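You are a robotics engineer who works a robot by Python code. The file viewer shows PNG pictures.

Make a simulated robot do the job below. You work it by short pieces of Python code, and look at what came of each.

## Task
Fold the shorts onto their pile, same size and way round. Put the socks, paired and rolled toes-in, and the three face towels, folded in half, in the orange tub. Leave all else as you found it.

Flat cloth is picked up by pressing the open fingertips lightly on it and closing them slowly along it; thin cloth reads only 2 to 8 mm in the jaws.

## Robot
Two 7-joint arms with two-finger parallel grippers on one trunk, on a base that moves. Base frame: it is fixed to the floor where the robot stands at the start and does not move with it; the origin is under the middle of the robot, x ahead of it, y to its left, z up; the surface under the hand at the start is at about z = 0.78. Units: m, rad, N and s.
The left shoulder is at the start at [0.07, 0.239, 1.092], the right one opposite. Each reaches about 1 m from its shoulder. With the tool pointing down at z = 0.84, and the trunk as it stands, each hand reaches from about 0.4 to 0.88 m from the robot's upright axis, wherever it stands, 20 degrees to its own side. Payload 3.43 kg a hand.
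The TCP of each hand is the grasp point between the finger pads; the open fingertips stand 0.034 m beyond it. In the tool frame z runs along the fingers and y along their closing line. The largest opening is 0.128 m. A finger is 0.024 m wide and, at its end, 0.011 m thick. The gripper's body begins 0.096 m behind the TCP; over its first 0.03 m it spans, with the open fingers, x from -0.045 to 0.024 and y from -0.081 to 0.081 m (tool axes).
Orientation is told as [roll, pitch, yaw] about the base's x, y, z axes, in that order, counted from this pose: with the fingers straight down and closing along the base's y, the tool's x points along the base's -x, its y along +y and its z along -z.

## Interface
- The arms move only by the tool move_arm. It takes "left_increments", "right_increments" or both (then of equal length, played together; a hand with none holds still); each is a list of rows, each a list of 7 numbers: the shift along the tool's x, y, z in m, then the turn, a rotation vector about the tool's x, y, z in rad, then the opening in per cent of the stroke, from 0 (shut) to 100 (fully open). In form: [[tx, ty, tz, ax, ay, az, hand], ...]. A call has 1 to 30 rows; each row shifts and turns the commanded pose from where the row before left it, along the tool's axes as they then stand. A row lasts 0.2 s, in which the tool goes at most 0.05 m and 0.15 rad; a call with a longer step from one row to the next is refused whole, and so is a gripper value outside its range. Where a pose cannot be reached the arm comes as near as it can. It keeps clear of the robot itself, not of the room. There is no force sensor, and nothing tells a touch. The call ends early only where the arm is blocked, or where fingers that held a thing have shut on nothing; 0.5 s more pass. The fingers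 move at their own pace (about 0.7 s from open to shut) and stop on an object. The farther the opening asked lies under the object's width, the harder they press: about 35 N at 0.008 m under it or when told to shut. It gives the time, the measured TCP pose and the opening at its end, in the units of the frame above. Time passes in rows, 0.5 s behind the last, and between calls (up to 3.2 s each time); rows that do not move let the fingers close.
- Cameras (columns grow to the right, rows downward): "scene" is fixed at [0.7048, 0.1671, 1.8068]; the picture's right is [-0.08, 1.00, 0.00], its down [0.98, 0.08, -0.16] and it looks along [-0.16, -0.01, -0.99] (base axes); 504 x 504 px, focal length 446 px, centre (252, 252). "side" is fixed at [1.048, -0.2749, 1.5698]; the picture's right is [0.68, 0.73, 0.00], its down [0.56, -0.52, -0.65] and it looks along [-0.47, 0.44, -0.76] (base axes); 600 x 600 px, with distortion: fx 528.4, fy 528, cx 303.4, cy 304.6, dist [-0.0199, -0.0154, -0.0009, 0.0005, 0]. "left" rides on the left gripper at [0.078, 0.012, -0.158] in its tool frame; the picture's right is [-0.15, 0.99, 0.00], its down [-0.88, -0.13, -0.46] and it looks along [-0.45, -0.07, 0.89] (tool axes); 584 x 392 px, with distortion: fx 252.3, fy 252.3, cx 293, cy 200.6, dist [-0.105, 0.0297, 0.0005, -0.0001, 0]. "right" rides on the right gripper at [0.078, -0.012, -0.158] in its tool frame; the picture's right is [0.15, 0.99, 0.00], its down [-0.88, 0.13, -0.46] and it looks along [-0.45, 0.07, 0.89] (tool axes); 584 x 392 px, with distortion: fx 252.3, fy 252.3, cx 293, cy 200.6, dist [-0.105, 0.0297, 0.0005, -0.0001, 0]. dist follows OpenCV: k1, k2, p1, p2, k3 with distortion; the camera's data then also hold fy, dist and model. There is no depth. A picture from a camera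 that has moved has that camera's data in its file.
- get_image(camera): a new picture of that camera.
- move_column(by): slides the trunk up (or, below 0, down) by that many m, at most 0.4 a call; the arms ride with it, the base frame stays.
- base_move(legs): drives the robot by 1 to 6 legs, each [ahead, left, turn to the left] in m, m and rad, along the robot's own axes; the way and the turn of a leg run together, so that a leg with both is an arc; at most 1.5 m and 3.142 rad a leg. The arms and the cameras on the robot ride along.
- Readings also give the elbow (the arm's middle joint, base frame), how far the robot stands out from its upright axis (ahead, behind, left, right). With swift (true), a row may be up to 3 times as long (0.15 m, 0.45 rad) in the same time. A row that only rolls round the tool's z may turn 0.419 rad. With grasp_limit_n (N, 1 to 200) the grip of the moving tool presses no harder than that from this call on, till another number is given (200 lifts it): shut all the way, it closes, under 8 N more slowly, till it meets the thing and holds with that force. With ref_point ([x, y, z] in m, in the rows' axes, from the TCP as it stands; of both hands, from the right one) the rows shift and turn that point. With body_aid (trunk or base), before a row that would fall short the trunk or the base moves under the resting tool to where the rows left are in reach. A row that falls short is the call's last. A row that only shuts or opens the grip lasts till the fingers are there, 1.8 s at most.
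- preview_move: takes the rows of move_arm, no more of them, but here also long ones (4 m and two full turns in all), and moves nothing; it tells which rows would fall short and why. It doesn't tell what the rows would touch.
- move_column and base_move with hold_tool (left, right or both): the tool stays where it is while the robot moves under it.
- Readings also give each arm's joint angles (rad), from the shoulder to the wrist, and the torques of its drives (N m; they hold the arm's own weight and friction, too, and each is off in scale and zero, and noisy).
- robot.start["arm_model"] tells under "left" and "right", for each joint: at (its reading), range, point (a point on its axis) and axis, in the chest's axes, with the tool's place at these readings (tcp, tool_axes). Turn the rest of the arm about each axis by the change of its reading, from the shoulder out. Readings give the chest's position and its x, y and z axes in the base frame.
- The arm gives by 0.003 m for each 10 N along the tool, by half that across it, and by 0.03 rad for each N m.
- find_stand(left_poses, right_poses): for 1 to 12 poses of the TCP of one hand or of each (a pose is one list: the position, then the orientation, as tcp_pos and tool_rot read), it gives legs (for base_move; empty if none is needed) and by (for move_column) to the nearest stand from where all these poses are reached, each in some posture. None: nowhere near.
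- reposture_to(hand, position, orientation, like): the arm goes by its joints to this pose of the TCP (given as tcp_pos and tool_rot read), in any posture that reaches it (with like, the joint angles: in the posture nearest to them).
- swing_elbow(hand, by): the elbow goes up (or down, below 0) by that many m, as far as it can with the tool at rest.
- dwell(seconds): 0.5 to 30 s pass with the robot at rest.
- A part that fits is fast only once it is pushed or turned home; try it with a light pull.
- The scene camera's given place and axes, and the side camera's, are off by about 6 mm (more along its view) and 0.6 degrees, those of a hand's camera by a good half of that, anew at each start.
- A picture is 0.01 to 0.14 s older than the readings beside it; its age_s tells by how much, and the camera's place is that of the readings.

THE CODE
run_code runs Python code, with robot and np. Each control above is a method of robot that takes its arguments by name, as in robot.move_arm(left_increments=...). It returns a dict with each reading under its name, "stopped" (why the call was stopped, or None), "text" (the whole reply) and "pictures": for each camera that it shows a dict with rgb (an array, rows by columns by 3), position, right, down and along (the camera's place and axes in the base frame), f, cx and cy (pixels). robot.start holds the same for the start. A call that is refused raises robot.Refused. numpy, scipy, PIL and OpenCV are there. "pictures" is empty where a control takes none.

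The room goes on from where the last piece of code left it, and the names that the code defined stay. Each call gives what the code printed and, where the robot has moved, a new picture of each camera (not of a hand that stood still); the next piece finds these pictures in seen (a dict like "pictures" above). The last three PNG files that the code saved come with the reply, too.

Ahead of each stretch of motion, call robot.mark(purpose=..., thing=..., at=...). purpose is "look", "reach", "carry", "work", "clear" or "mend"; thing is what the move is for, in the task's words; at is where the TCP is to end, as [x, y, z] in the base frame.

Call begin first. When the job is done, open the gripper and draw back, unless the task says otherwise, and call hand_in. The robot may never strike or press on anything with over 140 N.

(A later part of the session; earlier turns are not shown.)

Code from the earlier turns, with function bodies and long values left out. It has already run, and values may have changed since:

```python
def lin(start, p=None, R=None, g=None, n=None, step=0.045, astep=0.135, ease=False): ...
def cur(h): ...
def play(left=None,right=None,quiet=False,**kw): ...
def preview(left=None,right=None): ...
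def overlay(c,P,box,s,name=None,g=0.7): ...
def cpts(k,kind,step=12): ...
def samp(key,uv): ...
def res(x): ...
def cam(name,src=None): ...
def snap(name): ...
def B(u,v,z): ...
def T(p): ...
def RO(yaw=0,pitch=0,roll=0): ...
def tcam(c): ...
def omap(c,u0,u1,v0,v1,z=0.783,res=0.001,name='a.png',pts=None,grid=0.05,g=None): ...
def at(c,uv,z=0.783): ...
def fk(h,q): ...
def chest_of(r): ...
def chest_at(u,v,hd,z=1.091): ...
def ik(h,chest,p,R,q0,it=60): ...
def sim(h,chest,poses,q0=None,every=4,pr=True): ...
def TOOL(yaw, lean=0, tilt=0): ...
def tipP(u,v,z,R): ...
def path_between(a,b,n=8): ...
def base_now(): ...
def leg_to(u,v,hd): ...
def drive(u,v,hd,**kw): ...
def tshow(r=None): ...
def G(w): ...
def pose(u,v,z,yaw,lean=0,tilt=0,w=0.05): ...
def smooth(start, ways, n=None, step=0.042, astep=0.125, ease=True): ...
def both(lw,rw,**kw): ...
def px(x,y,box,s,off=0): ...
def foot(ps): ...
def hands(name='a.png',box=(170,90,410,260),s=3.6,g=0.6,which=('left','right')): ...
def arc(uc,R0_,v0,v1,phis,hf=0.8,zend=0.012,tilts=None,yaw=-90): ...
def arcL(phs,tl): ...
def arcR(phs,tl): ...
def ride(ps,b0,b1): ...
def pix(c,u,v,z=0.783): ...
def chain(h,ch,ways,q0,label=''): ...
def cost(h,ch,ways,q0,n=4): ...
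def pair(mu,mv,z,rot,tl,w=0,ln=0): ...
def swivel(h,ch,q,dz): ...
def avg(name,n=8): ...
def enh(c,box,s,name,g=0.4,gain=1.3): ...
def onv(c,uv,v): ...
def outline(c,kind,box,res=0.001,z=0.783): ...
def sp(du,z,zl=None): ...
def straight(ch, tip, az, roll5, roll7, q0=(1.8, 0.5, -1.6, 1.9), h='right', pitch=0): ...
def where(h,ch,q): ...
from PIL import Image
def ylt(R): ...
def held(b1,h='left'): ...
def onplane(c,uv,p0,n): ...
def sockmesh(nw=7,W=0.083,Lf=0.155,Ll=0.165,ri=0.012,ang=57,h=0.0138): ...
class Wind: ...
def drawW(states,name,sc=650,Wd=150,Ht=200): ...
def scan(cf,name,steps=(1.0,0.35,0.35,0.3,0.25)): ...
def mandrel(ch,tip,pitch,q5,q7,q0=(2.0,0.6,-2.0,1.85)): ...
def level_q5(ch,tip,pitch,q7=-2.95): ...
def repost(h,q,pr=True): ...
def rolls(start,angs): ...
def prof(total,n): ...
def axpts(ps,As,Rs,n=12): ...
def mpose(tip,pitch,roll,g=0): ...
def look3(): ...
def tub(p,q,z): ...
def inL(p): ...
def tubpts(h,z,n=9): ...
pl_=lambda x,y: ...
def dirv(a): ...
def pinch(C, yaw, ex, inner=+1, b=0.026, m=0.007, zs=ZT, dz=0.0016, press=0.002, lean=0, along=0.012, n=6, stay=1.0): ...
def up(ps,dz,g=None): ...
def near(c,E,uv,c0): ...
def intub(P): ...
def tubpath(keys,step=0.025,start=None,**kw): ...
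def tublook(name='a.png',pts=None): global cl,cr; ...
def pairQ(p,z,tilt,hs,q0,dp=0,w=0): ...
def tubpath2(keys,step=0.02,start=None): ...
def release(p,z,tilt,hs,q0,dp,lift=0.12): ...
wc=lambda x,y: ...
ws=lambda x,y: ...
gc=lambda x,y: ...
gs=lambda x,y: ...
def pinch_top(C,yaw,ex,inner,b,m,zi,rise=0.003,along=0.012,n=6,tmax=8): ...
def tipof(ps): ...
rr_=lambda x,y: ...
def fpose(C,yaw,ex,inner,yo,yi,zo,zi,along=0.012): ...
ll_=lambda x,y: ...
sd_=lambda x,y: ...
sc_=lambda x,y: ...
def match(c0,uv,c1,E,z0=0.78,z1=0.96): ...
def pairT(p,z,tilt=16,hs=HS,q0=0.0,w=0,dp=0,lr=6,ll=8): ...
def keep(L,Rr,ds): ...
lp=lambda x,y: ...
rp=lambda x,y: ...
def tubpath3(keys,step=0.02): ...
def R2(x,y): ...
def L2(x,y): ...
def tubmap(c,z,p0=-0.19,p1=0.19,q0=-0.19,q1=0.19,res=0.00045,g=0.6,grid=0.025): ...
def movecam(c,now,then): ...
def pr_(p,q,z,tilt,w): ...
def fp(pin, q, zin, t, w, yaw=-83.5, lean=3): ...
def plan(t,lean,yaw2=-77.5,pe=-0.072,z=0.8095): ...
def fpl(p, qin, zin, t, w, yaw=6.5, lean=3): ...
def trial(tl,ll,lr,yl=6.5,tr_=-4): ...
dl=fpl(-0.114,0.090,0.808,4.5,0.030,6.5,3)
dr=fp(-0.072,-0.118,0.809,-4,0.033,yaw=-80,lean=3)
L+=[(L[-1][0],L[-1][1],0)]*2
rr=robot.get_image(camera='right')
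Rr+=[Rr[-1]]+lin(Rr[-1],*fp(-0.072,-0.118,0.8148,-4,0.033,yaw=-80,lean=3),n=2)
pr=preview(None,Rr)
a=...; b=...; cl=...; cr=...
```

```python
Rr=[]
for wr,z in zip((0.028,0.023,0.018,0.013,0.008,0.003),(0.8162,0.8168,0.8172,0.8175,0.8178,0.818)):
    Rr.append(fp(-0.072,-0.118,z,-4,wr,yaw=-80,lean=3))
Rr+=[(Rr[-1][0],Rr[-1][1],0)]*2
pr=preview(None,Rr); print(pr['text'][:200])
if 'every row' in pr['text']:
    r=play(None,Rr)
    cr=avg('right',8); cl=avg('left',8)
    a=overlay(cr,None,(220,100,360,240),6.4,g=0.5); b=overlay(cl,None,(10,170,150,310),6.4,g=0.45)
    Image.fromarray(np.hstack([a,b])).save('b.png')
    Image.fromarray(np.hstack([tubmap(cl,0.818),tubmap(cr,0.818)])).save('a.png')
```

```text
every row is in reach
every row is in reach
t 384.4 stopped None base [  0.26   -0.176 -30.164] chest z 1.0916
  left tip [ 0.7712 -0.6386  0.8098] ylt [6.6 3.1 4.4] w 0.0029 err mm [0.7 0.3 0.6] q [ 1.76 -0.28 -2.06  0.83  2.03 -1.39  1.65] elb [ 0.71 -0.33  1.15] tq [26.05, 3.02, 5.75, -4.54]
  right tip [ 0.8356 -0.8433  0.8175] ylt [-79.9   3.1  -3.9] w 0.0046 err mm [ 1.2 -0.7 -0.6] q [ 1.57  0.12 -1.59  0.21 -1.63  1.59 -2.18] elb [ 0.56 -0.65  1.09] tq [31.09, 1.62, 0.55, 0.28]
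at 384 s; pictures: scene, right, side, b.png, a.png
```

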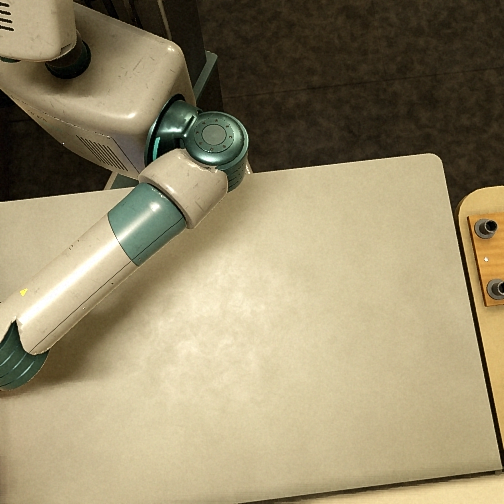

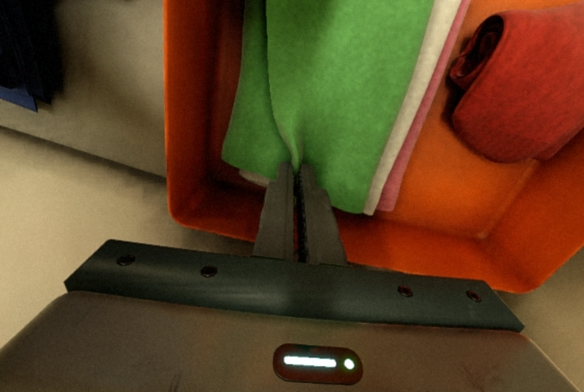

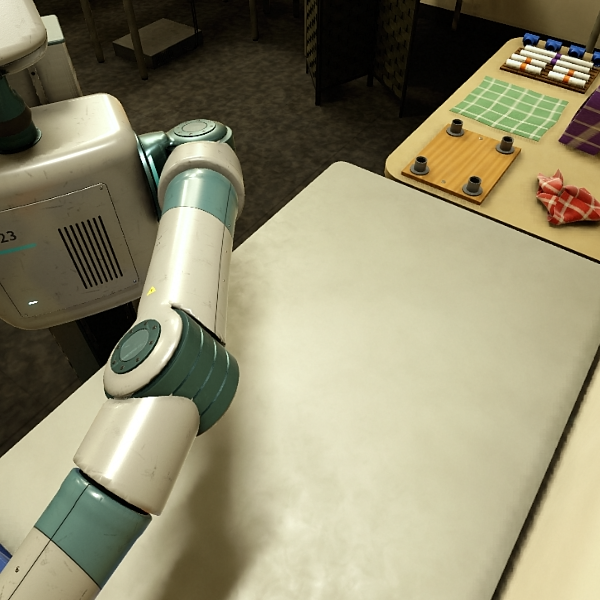

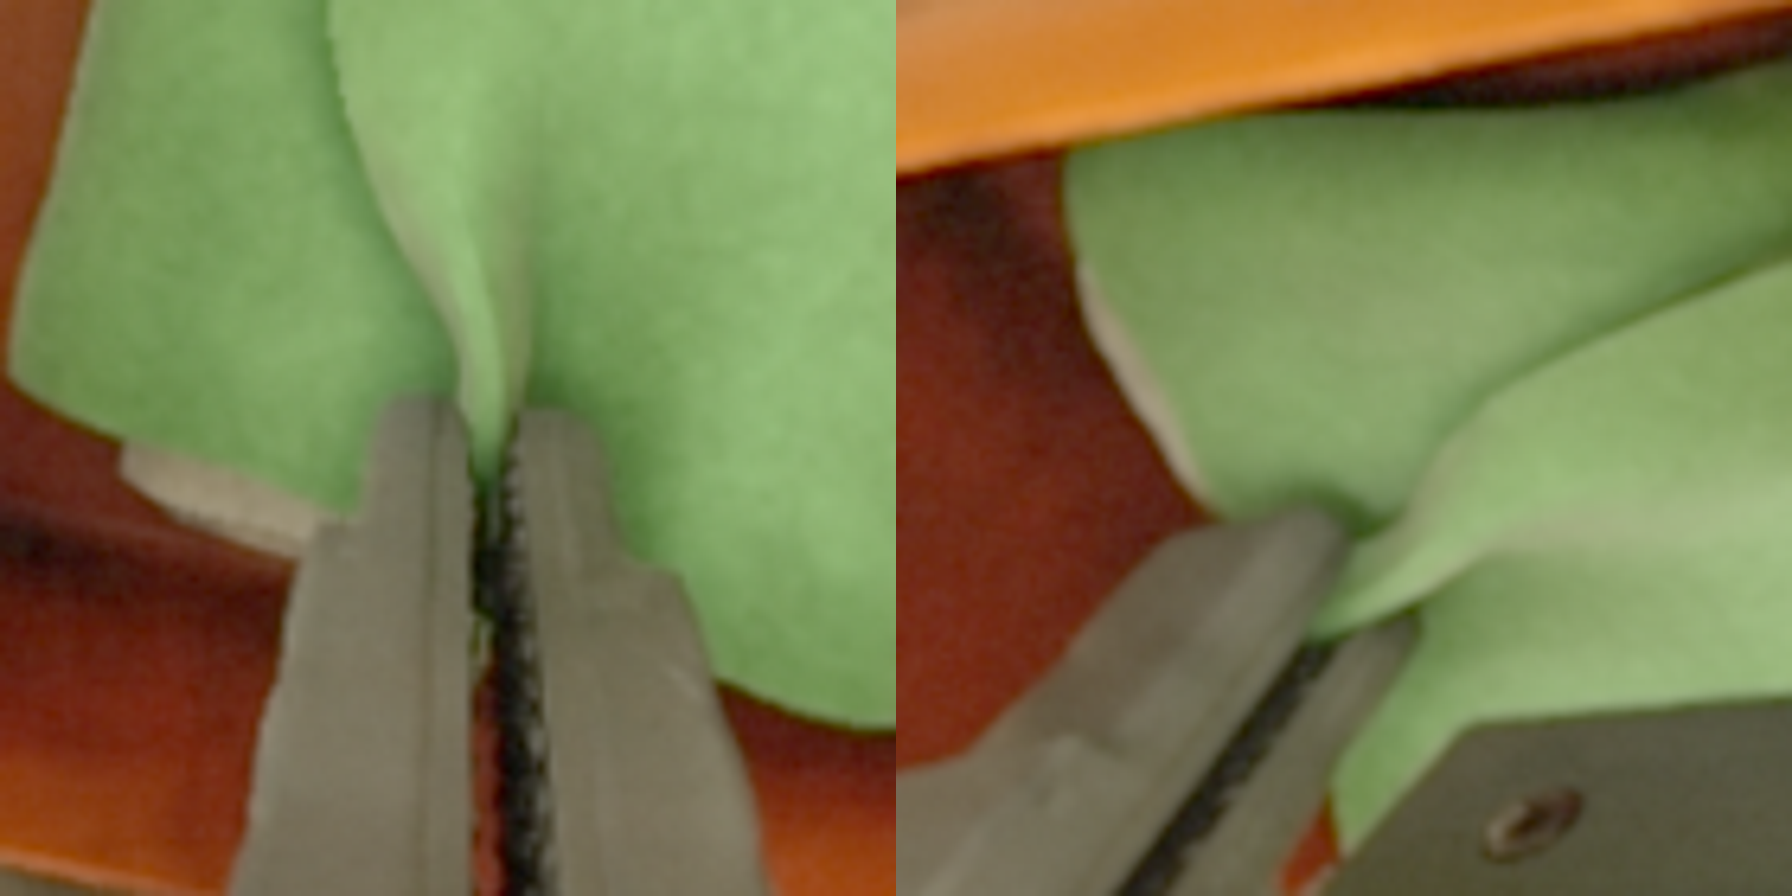

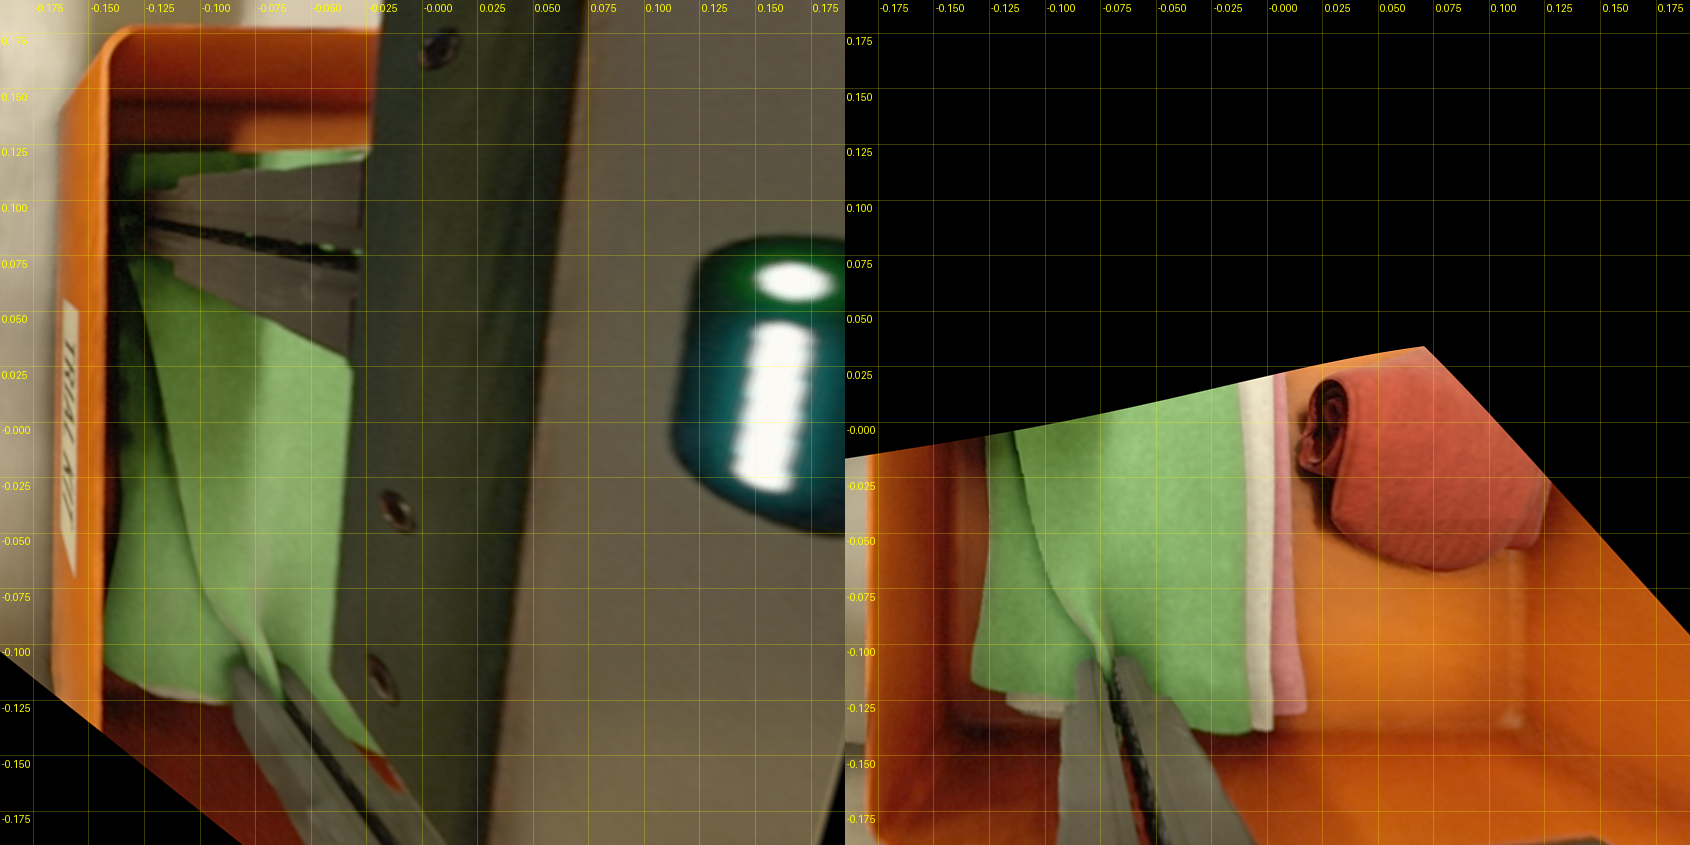

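```python
la=fpl(-0.113,0.094,0.824,4.5,0.003,6.5,3); lb=fpl(-0.113,0.103,0.828,4.5,0.003,4,3); lc=fpl(-0.114,0.108,0.822,4.5,0.003,2,3)
ra=fp(-0.078,-0.115,0.829,-2,0.003,yaw=-81,lean=3); rb=fp(-0.099,-0.109,0.833,-1,0.003,yaw=-85,lean=3); rc=fp(-0.113,-0.106,0.827,-2,0.003,yaw=-87,lean=3)
z0=lambda ps:(ps[0],ps[1],0)
L=smooth(cur('left'),[z0(la),z0(lb),z0(lc)],n=8); Rr=smooth(cur('right'),[z0(ra),z0(rb),z0(rc)],n=8)
pr=preview(L,Rr); print(pr['text'][:300])
if 'every row' in pr['text']:
    robot.mark(purpose='mend',thing='green face towel',at=list(map(float,Rr[-1][0])))
    r=play(L,Rr)
    cr=avg('right',8); cl=avg('left',8)
    a=overlay(cr,None,(200,0,440,240),3.8,g=0.5); b=overlay(cl,None,(10,100,370,340),3.8,g=0.45)
    Image.fromarray(np.hstack([a,b])).save('b.png')
    Image.fromarray(np.hstack([tubmap(cl,0.818),tubmap(cr,0.818)])).save('a.png')
```

```text
every row is in reach
every row is in reach
t 387.3 stopped None base [  0.26   -0.176 -30.164] chest z 1.0915
  left tip [ 0.7689 -0.6212  0.8219] ylt [2.1 2.7 4.7] w 0.0027 err mm [ 0.6 -0.3 -0.3] q [ 1.79 -0.22 -2.04  0.95  2.01 -1.38  1.62] elb [ 0.73 -0.31  1.17] tq [26.62, 2.89, 6.82, -4.43]
  right tip [ 0.7924 -0.8353  0.8261] ylt [-87.1   2.9  -2. ] w 0.0046 err mm [ 0.2 -0.2 -1. ] q [ 1.58  0.44 -1.58  0.86 -1.62  1.6  -1.72] elb [ 0.47 -0.75  1.1 ] tq [29.44, 0.34, 5.11, 0.02]
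at 387 s; pictures: scene, right, left, side, a.png
```

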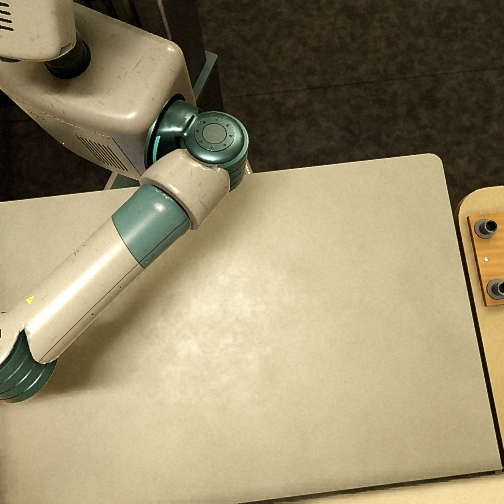

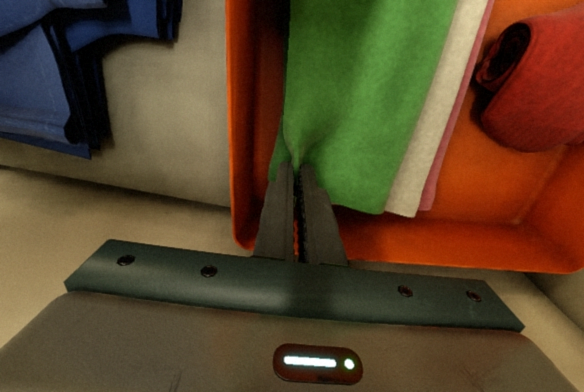

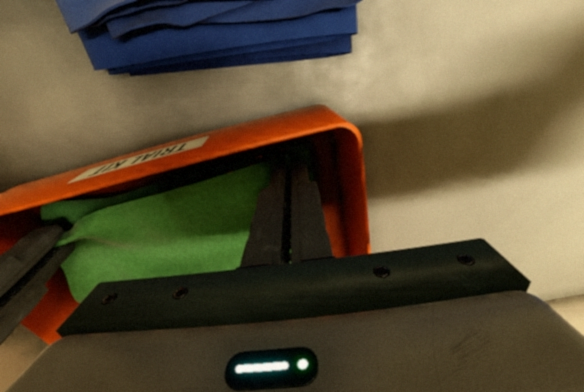

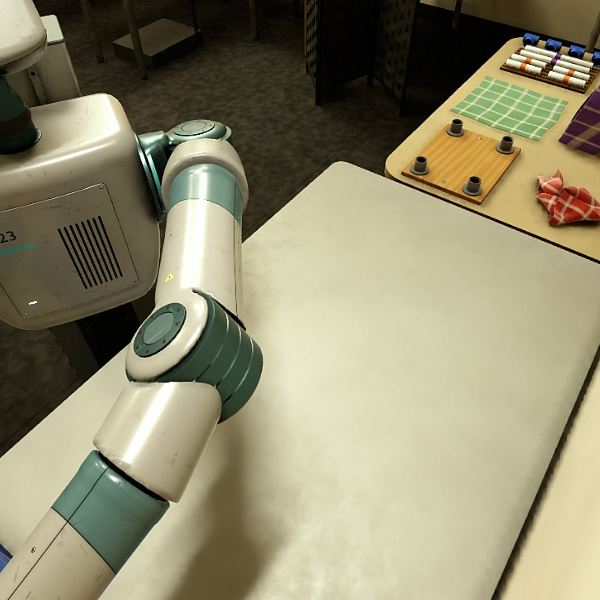

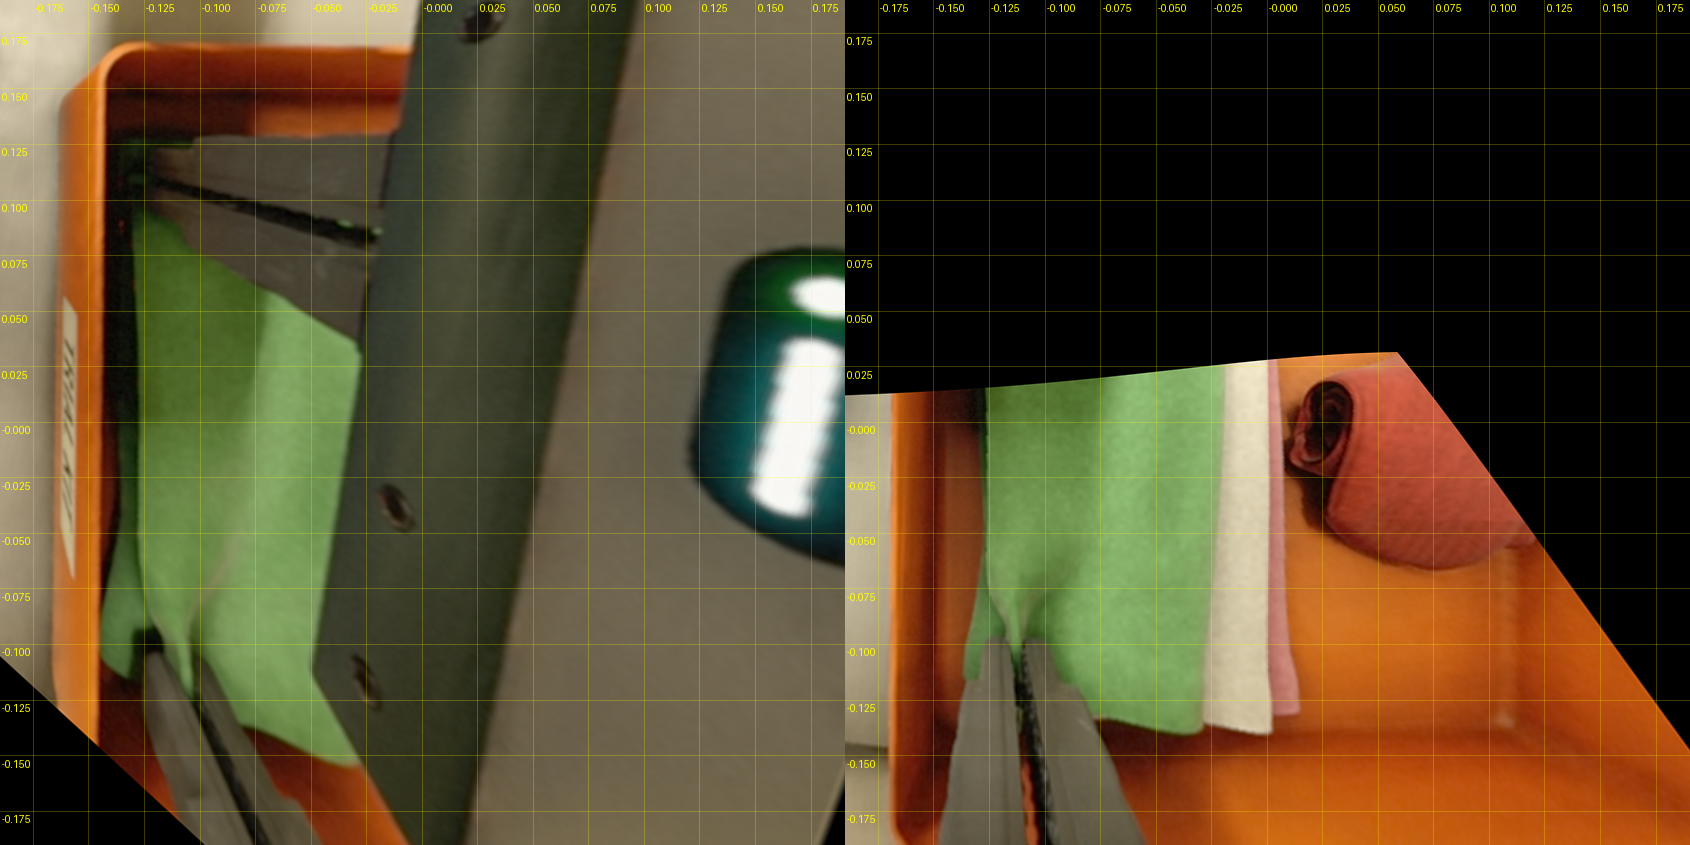

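```python
L=lin(cur('left'),*z0(fpl(-0.114,0.108,0.817,4.5,0.003,2,3)),n=1); Rr=lin(cur('right'),*z0(fp(-0.113,-0.106,0.824,-4,0.003,yaw=-86,lean=3)),n=1)
for wl,wr in ((0.013,0.013),(0.019,0.017),(0.019,0.017),(0.019,0.017)):
    L.append(fpl(-0.114,0.108,0.817,4.5,wl,2,3)); Rr.append(fp(-0.113,-0.106,0.824,-4,wr,yaw=-86,lean=3))
L+=smooth(L[-1],[fpl(-0.114,0.106,0.845,4.5,0.019,2,3),fpl(-0.116,0.100,0.895,4,0.04,3,3)],n=5)
Rr+=smooth(Rr[-1],[fp(-0.112,-0.106,0.85,-2,0.017,yaw=-86,lean=3),fp(-0.098,-0.102,0.90,5,0.04,yaw=-85,lean=3)],n=5)
pr=preview(L,Rr); print(pr['text'][:300])
print(np.round([ (intub(tipof(x))[0],intub(tipof(x))[2],x[2]*0.00128) for x in Rr],4))
if 'every row' in pr['text']:
    robot.mark(purpose='clear',thing='green face towel',at=list(map(float,Rr[-1][0])))
    r=play(L,Rr)
    cr=avg('right',8); cl=avg('left',8)
    a=overlay(cr,None,(200,0,440,240),3.8,g=0.5); b=overlay(cl,None,(10,100,370,340),3.8,g=0.45)
    Image.fromarray(np.hstack([a,b])).save('b.png')
    Image.fromarray(np.hstack([tubmap(cl,0.818),tubmap(cr,0.818)])).save('a.png')
```

```text
every row is in reach
every row is in reach
[[-0.1145  0.8241  0.    ]
 [-0.1195  0.8245  0.013 ]
 [-0.1215  0.8246  0.017 ]
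 [-0.1215  0.8246  0.017 ]
 [-0.1215  0.8246  0.017 ]
 [-0.121   0.8354  0.017 ]
 [-0.1201  0.8551  0.0193]
 [-0.1189  0.8749  0.0288]
 [-0.1182  0.891   0.0366]
 [-0.1179  0.8983  0.04  ]]
t 389.8 stopped None base [  0.26   -0.176 -30.164] chest z 1.092
  left tip [ 0.7666 -0.6105  0.8957] ylt [2.7 2.8 4.3] w 0.0404 err mm [ 0.3  0.  -0.7] q [ 1.9  -0.17 -1.98  1.01  2.06 -1.45  1.64] elb [ 0.73 -0.29  1.22] tq [26.56, 4.13, 7.05, -5.03]
  right tip [ 0.7883 -0.8307  0.8979] ylt [-85.1   3.    5.1] w 0.0396 err mm [-0.1  0.4 -0.4] q [ 1.66  0.55 -1.52  1.06 -1.6   1.6  -1.68] elb [ 0.43 -0.78  1.13] tq [28.16, 0.04, 5.94, 0.16]
at 390 s; pictures: scene, right, left, side, a.png
```

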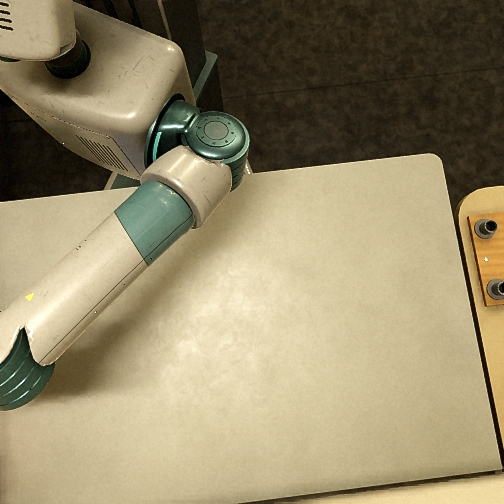

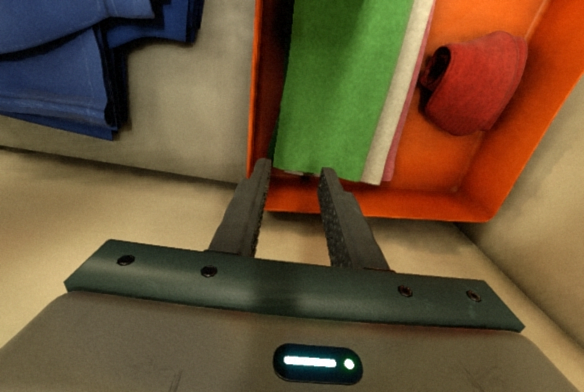

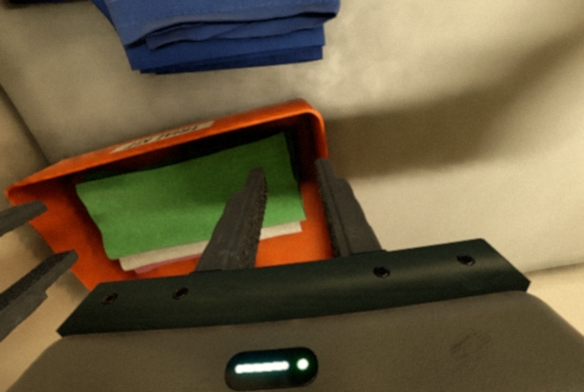

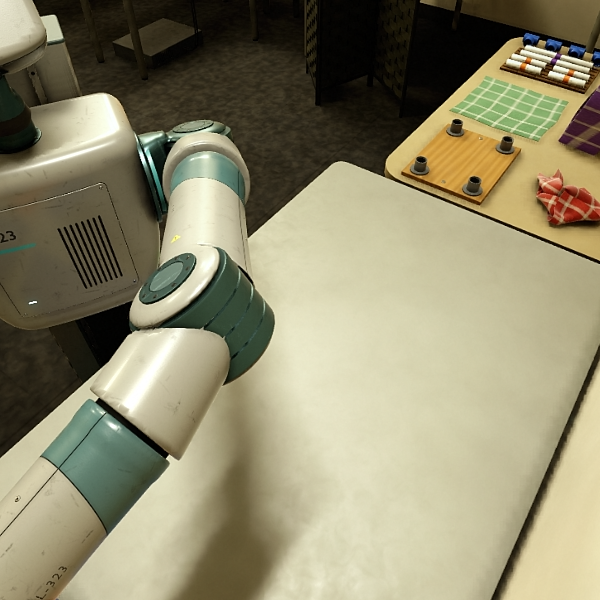

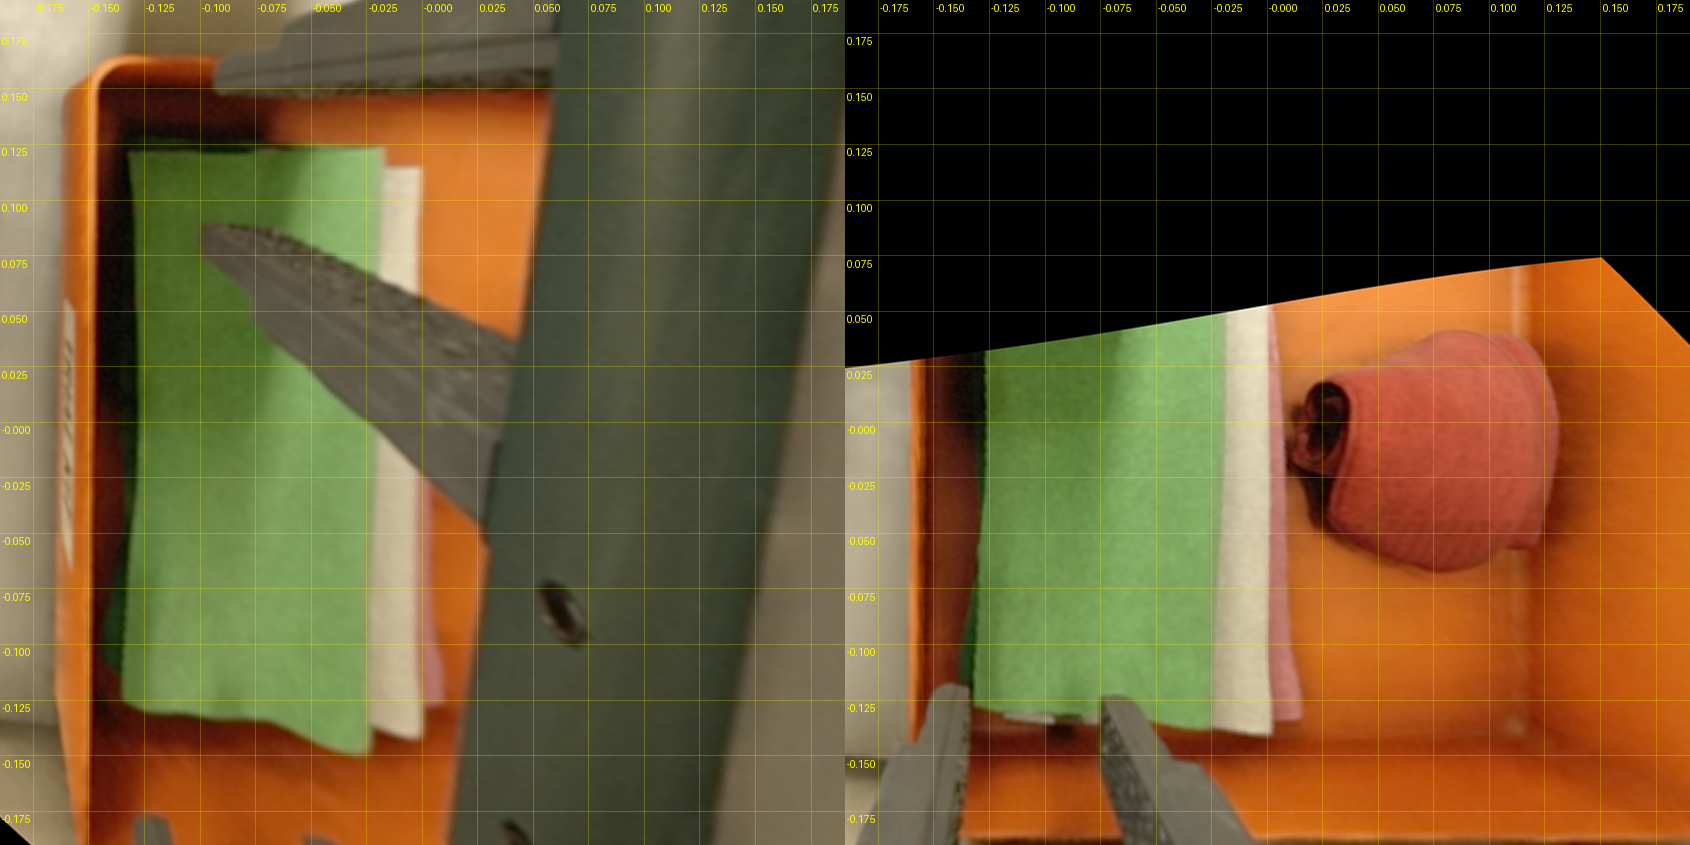

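```python
Rr=smooth(cur('right'),[pr_(-0.135,-0.07,0.97,10,0.09),pr_(-0.18,-0.03,1.02,15,0.128)],n=7)
L=smooth(cur('left'),[pose(*tub(-0.14,0.17,0.97),3,6,2,0.09),pose(*tub(-0.19,0.23,1.03),3,10,0,0.128)],n=7)
pr=preview(L,Rr); print(pr['text'][:300])
if 'every row' in pr['text']:
    robot.mark(purpose='clear',thing='orange tub',at=list(map(float,Rr[-1][0])))
    r=play(L,Rr,grasp_limit_n=200)
    cr=avg('right',8); cl=avg('left',8)
    overlay(cl,None,(0,0,584,300),2.8,g=0.55).save('b.png'); overlay(cr,None,(0,0,584,260),2.8,g=0.55).save('c.png')
    Image.fromarray(np.hstack([tubmap(cl,0.818),tubmap(cr,0.818)])).save('a.png')
```

```text
every row is in reach
every row is in reach
t 391.9 stopped None base [  0.26   -0.176 -30.164] chest z 1.0921
  left tip [ 0.6798 -0.5095  1.03  ] ylt [3.  9.8 0. ] w 0.1277 err mm [0.8 0.3 0. ] q [ 2.27  0.03 -1.88  1.62  2.12 -1.39  2.  ] elb [ 0.72 -0.19  1.36] tq [20.1, 5.33, 7.81, -6.22]
  right tip [ 0.719  -0.7669  1.019 ] ylt [-83.5   5.   15.1] w 0.1277 err mm [ 0.4  0.2 -1. ] q [ 1.82  0.78 -1.44  1.58 -1.52  1.62 -1.41] elb [ 0.33 -0.82  1.18] tq [23.03, -1.44, 7.21, -1.4]
at 392 s; pictures: scene, right, left, side, b.png, c.png, a.png
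```

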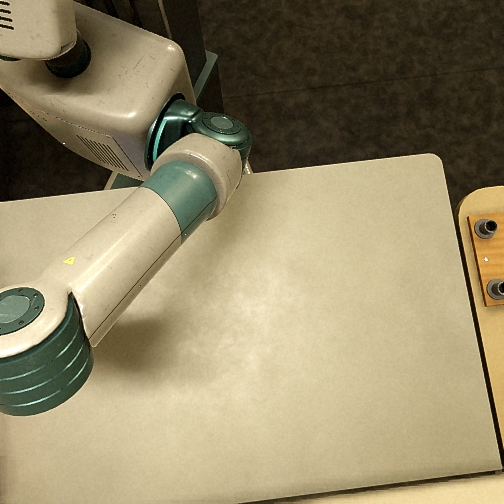

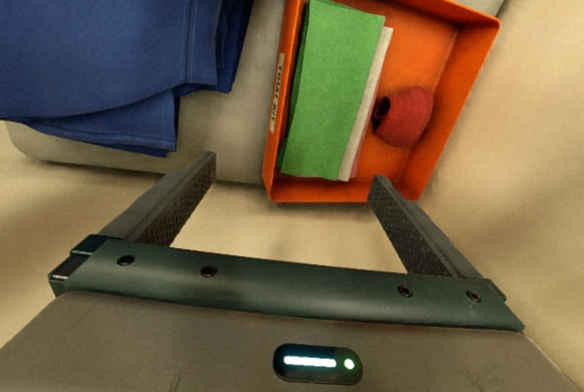

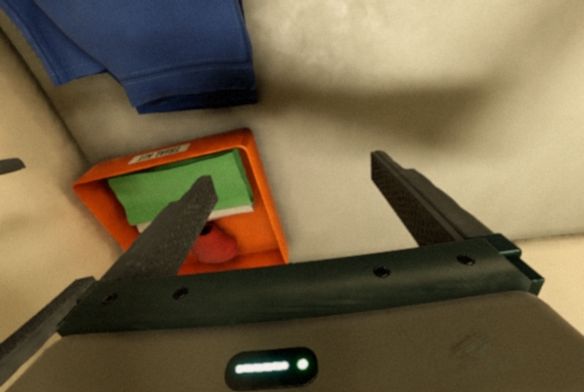

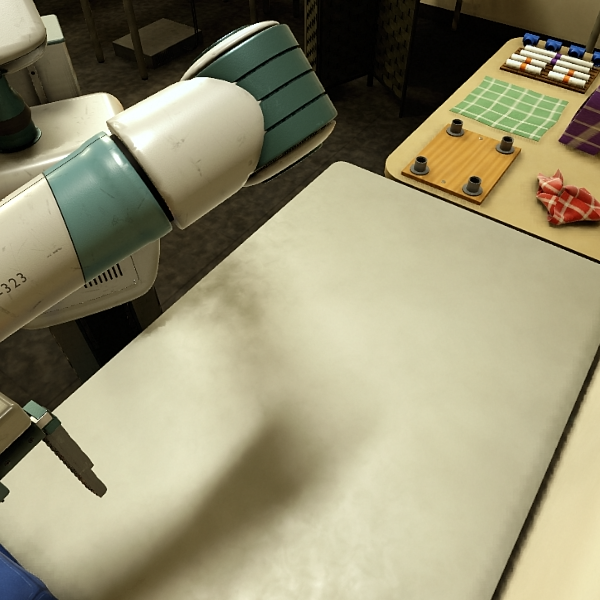

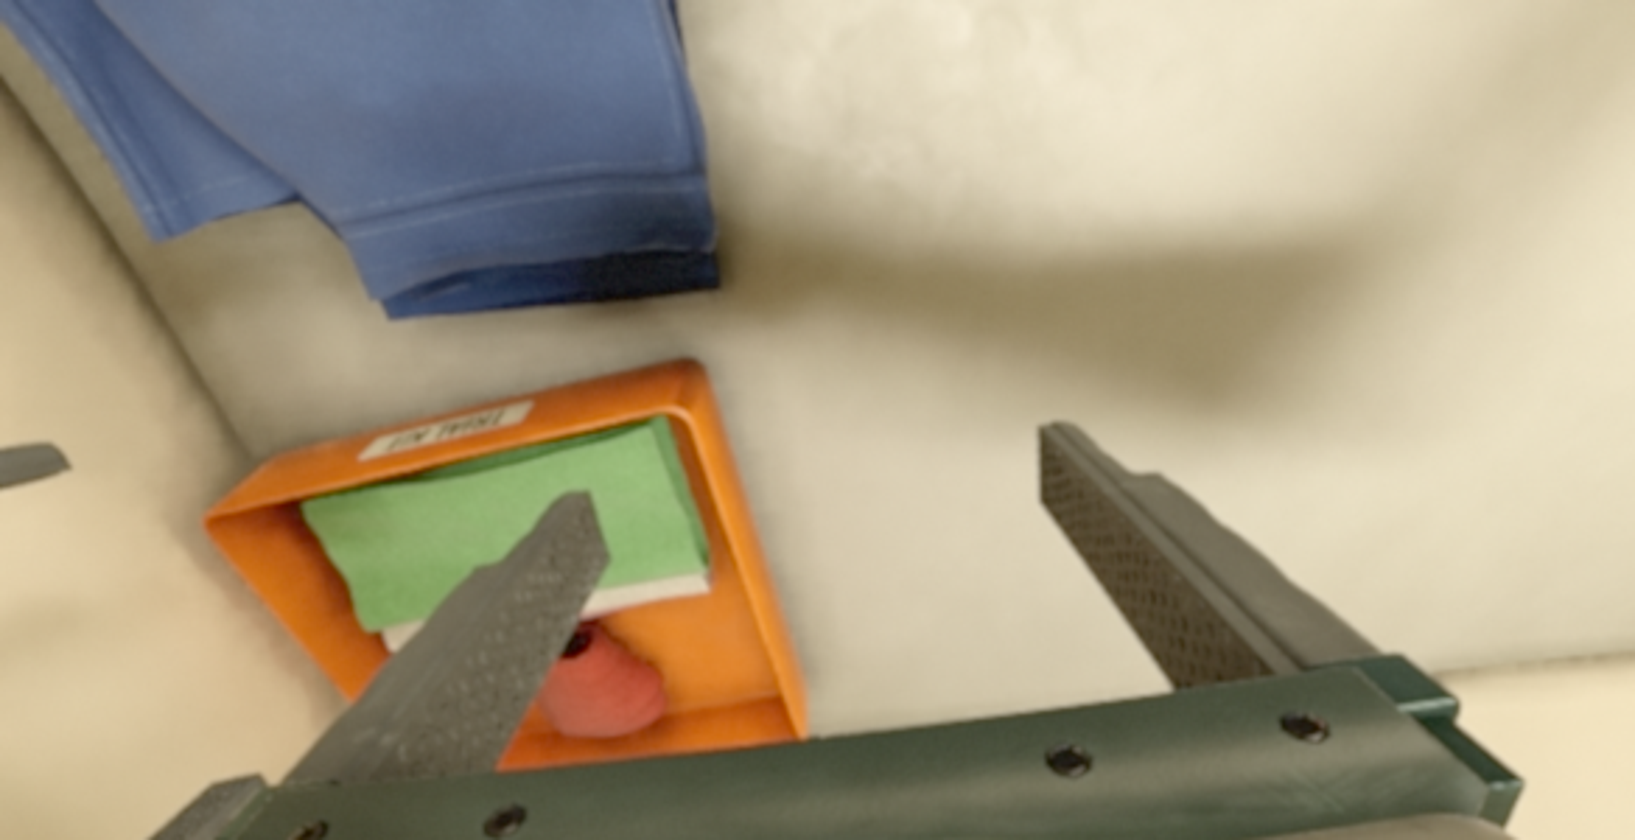

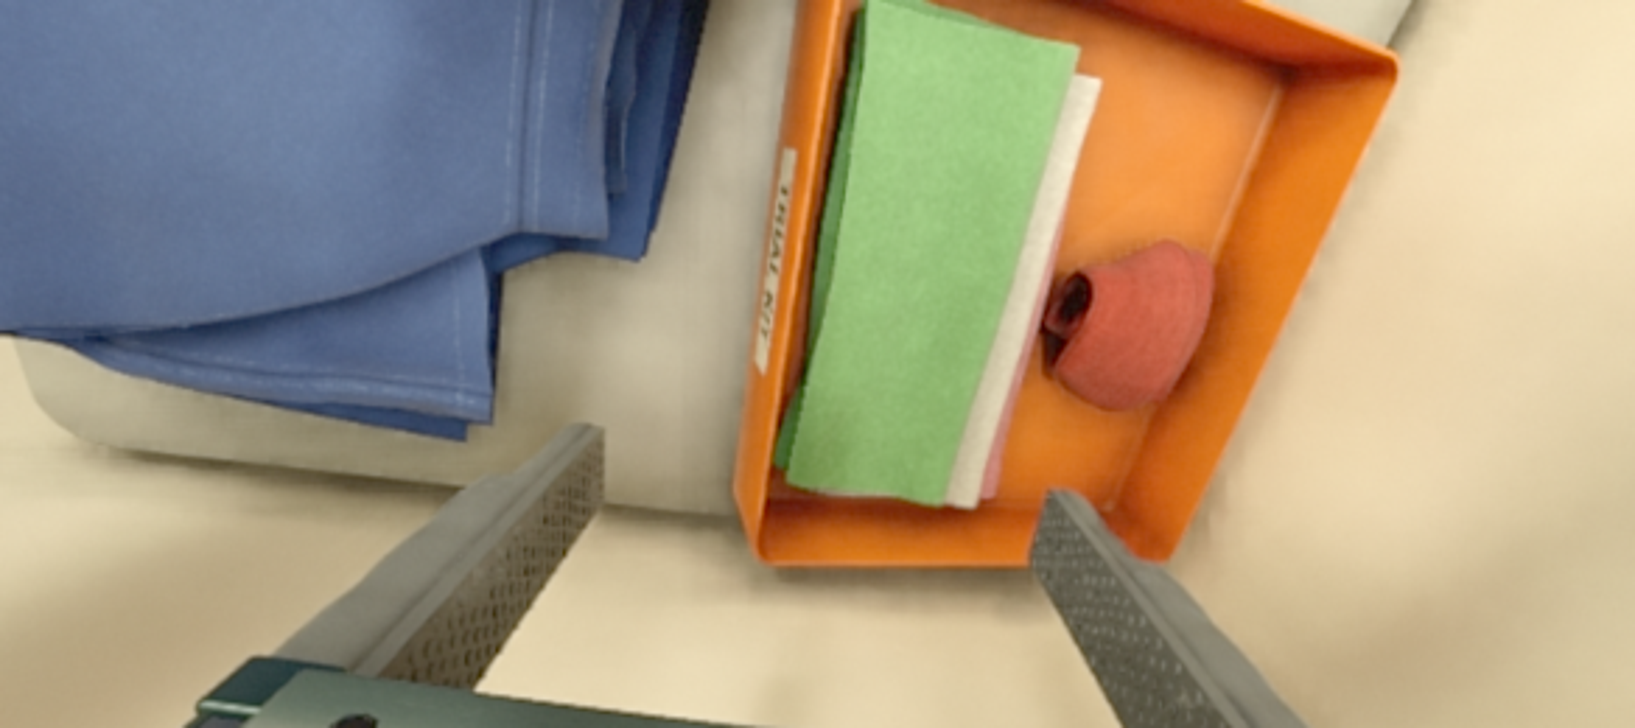

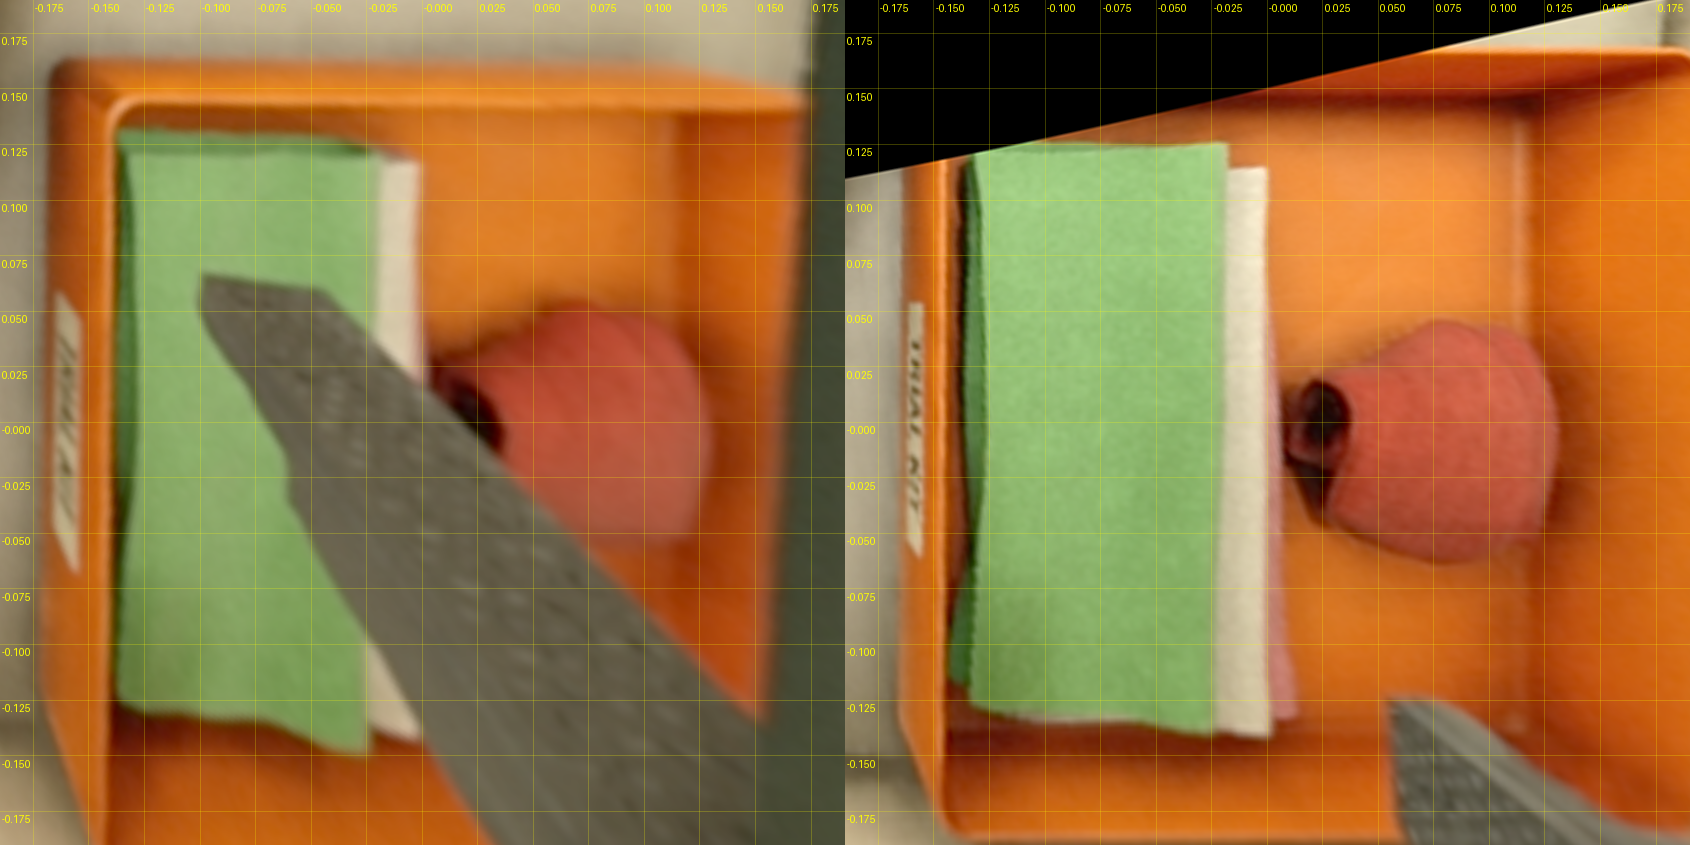

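Request:
hand_in()

```text
Handed in.
```

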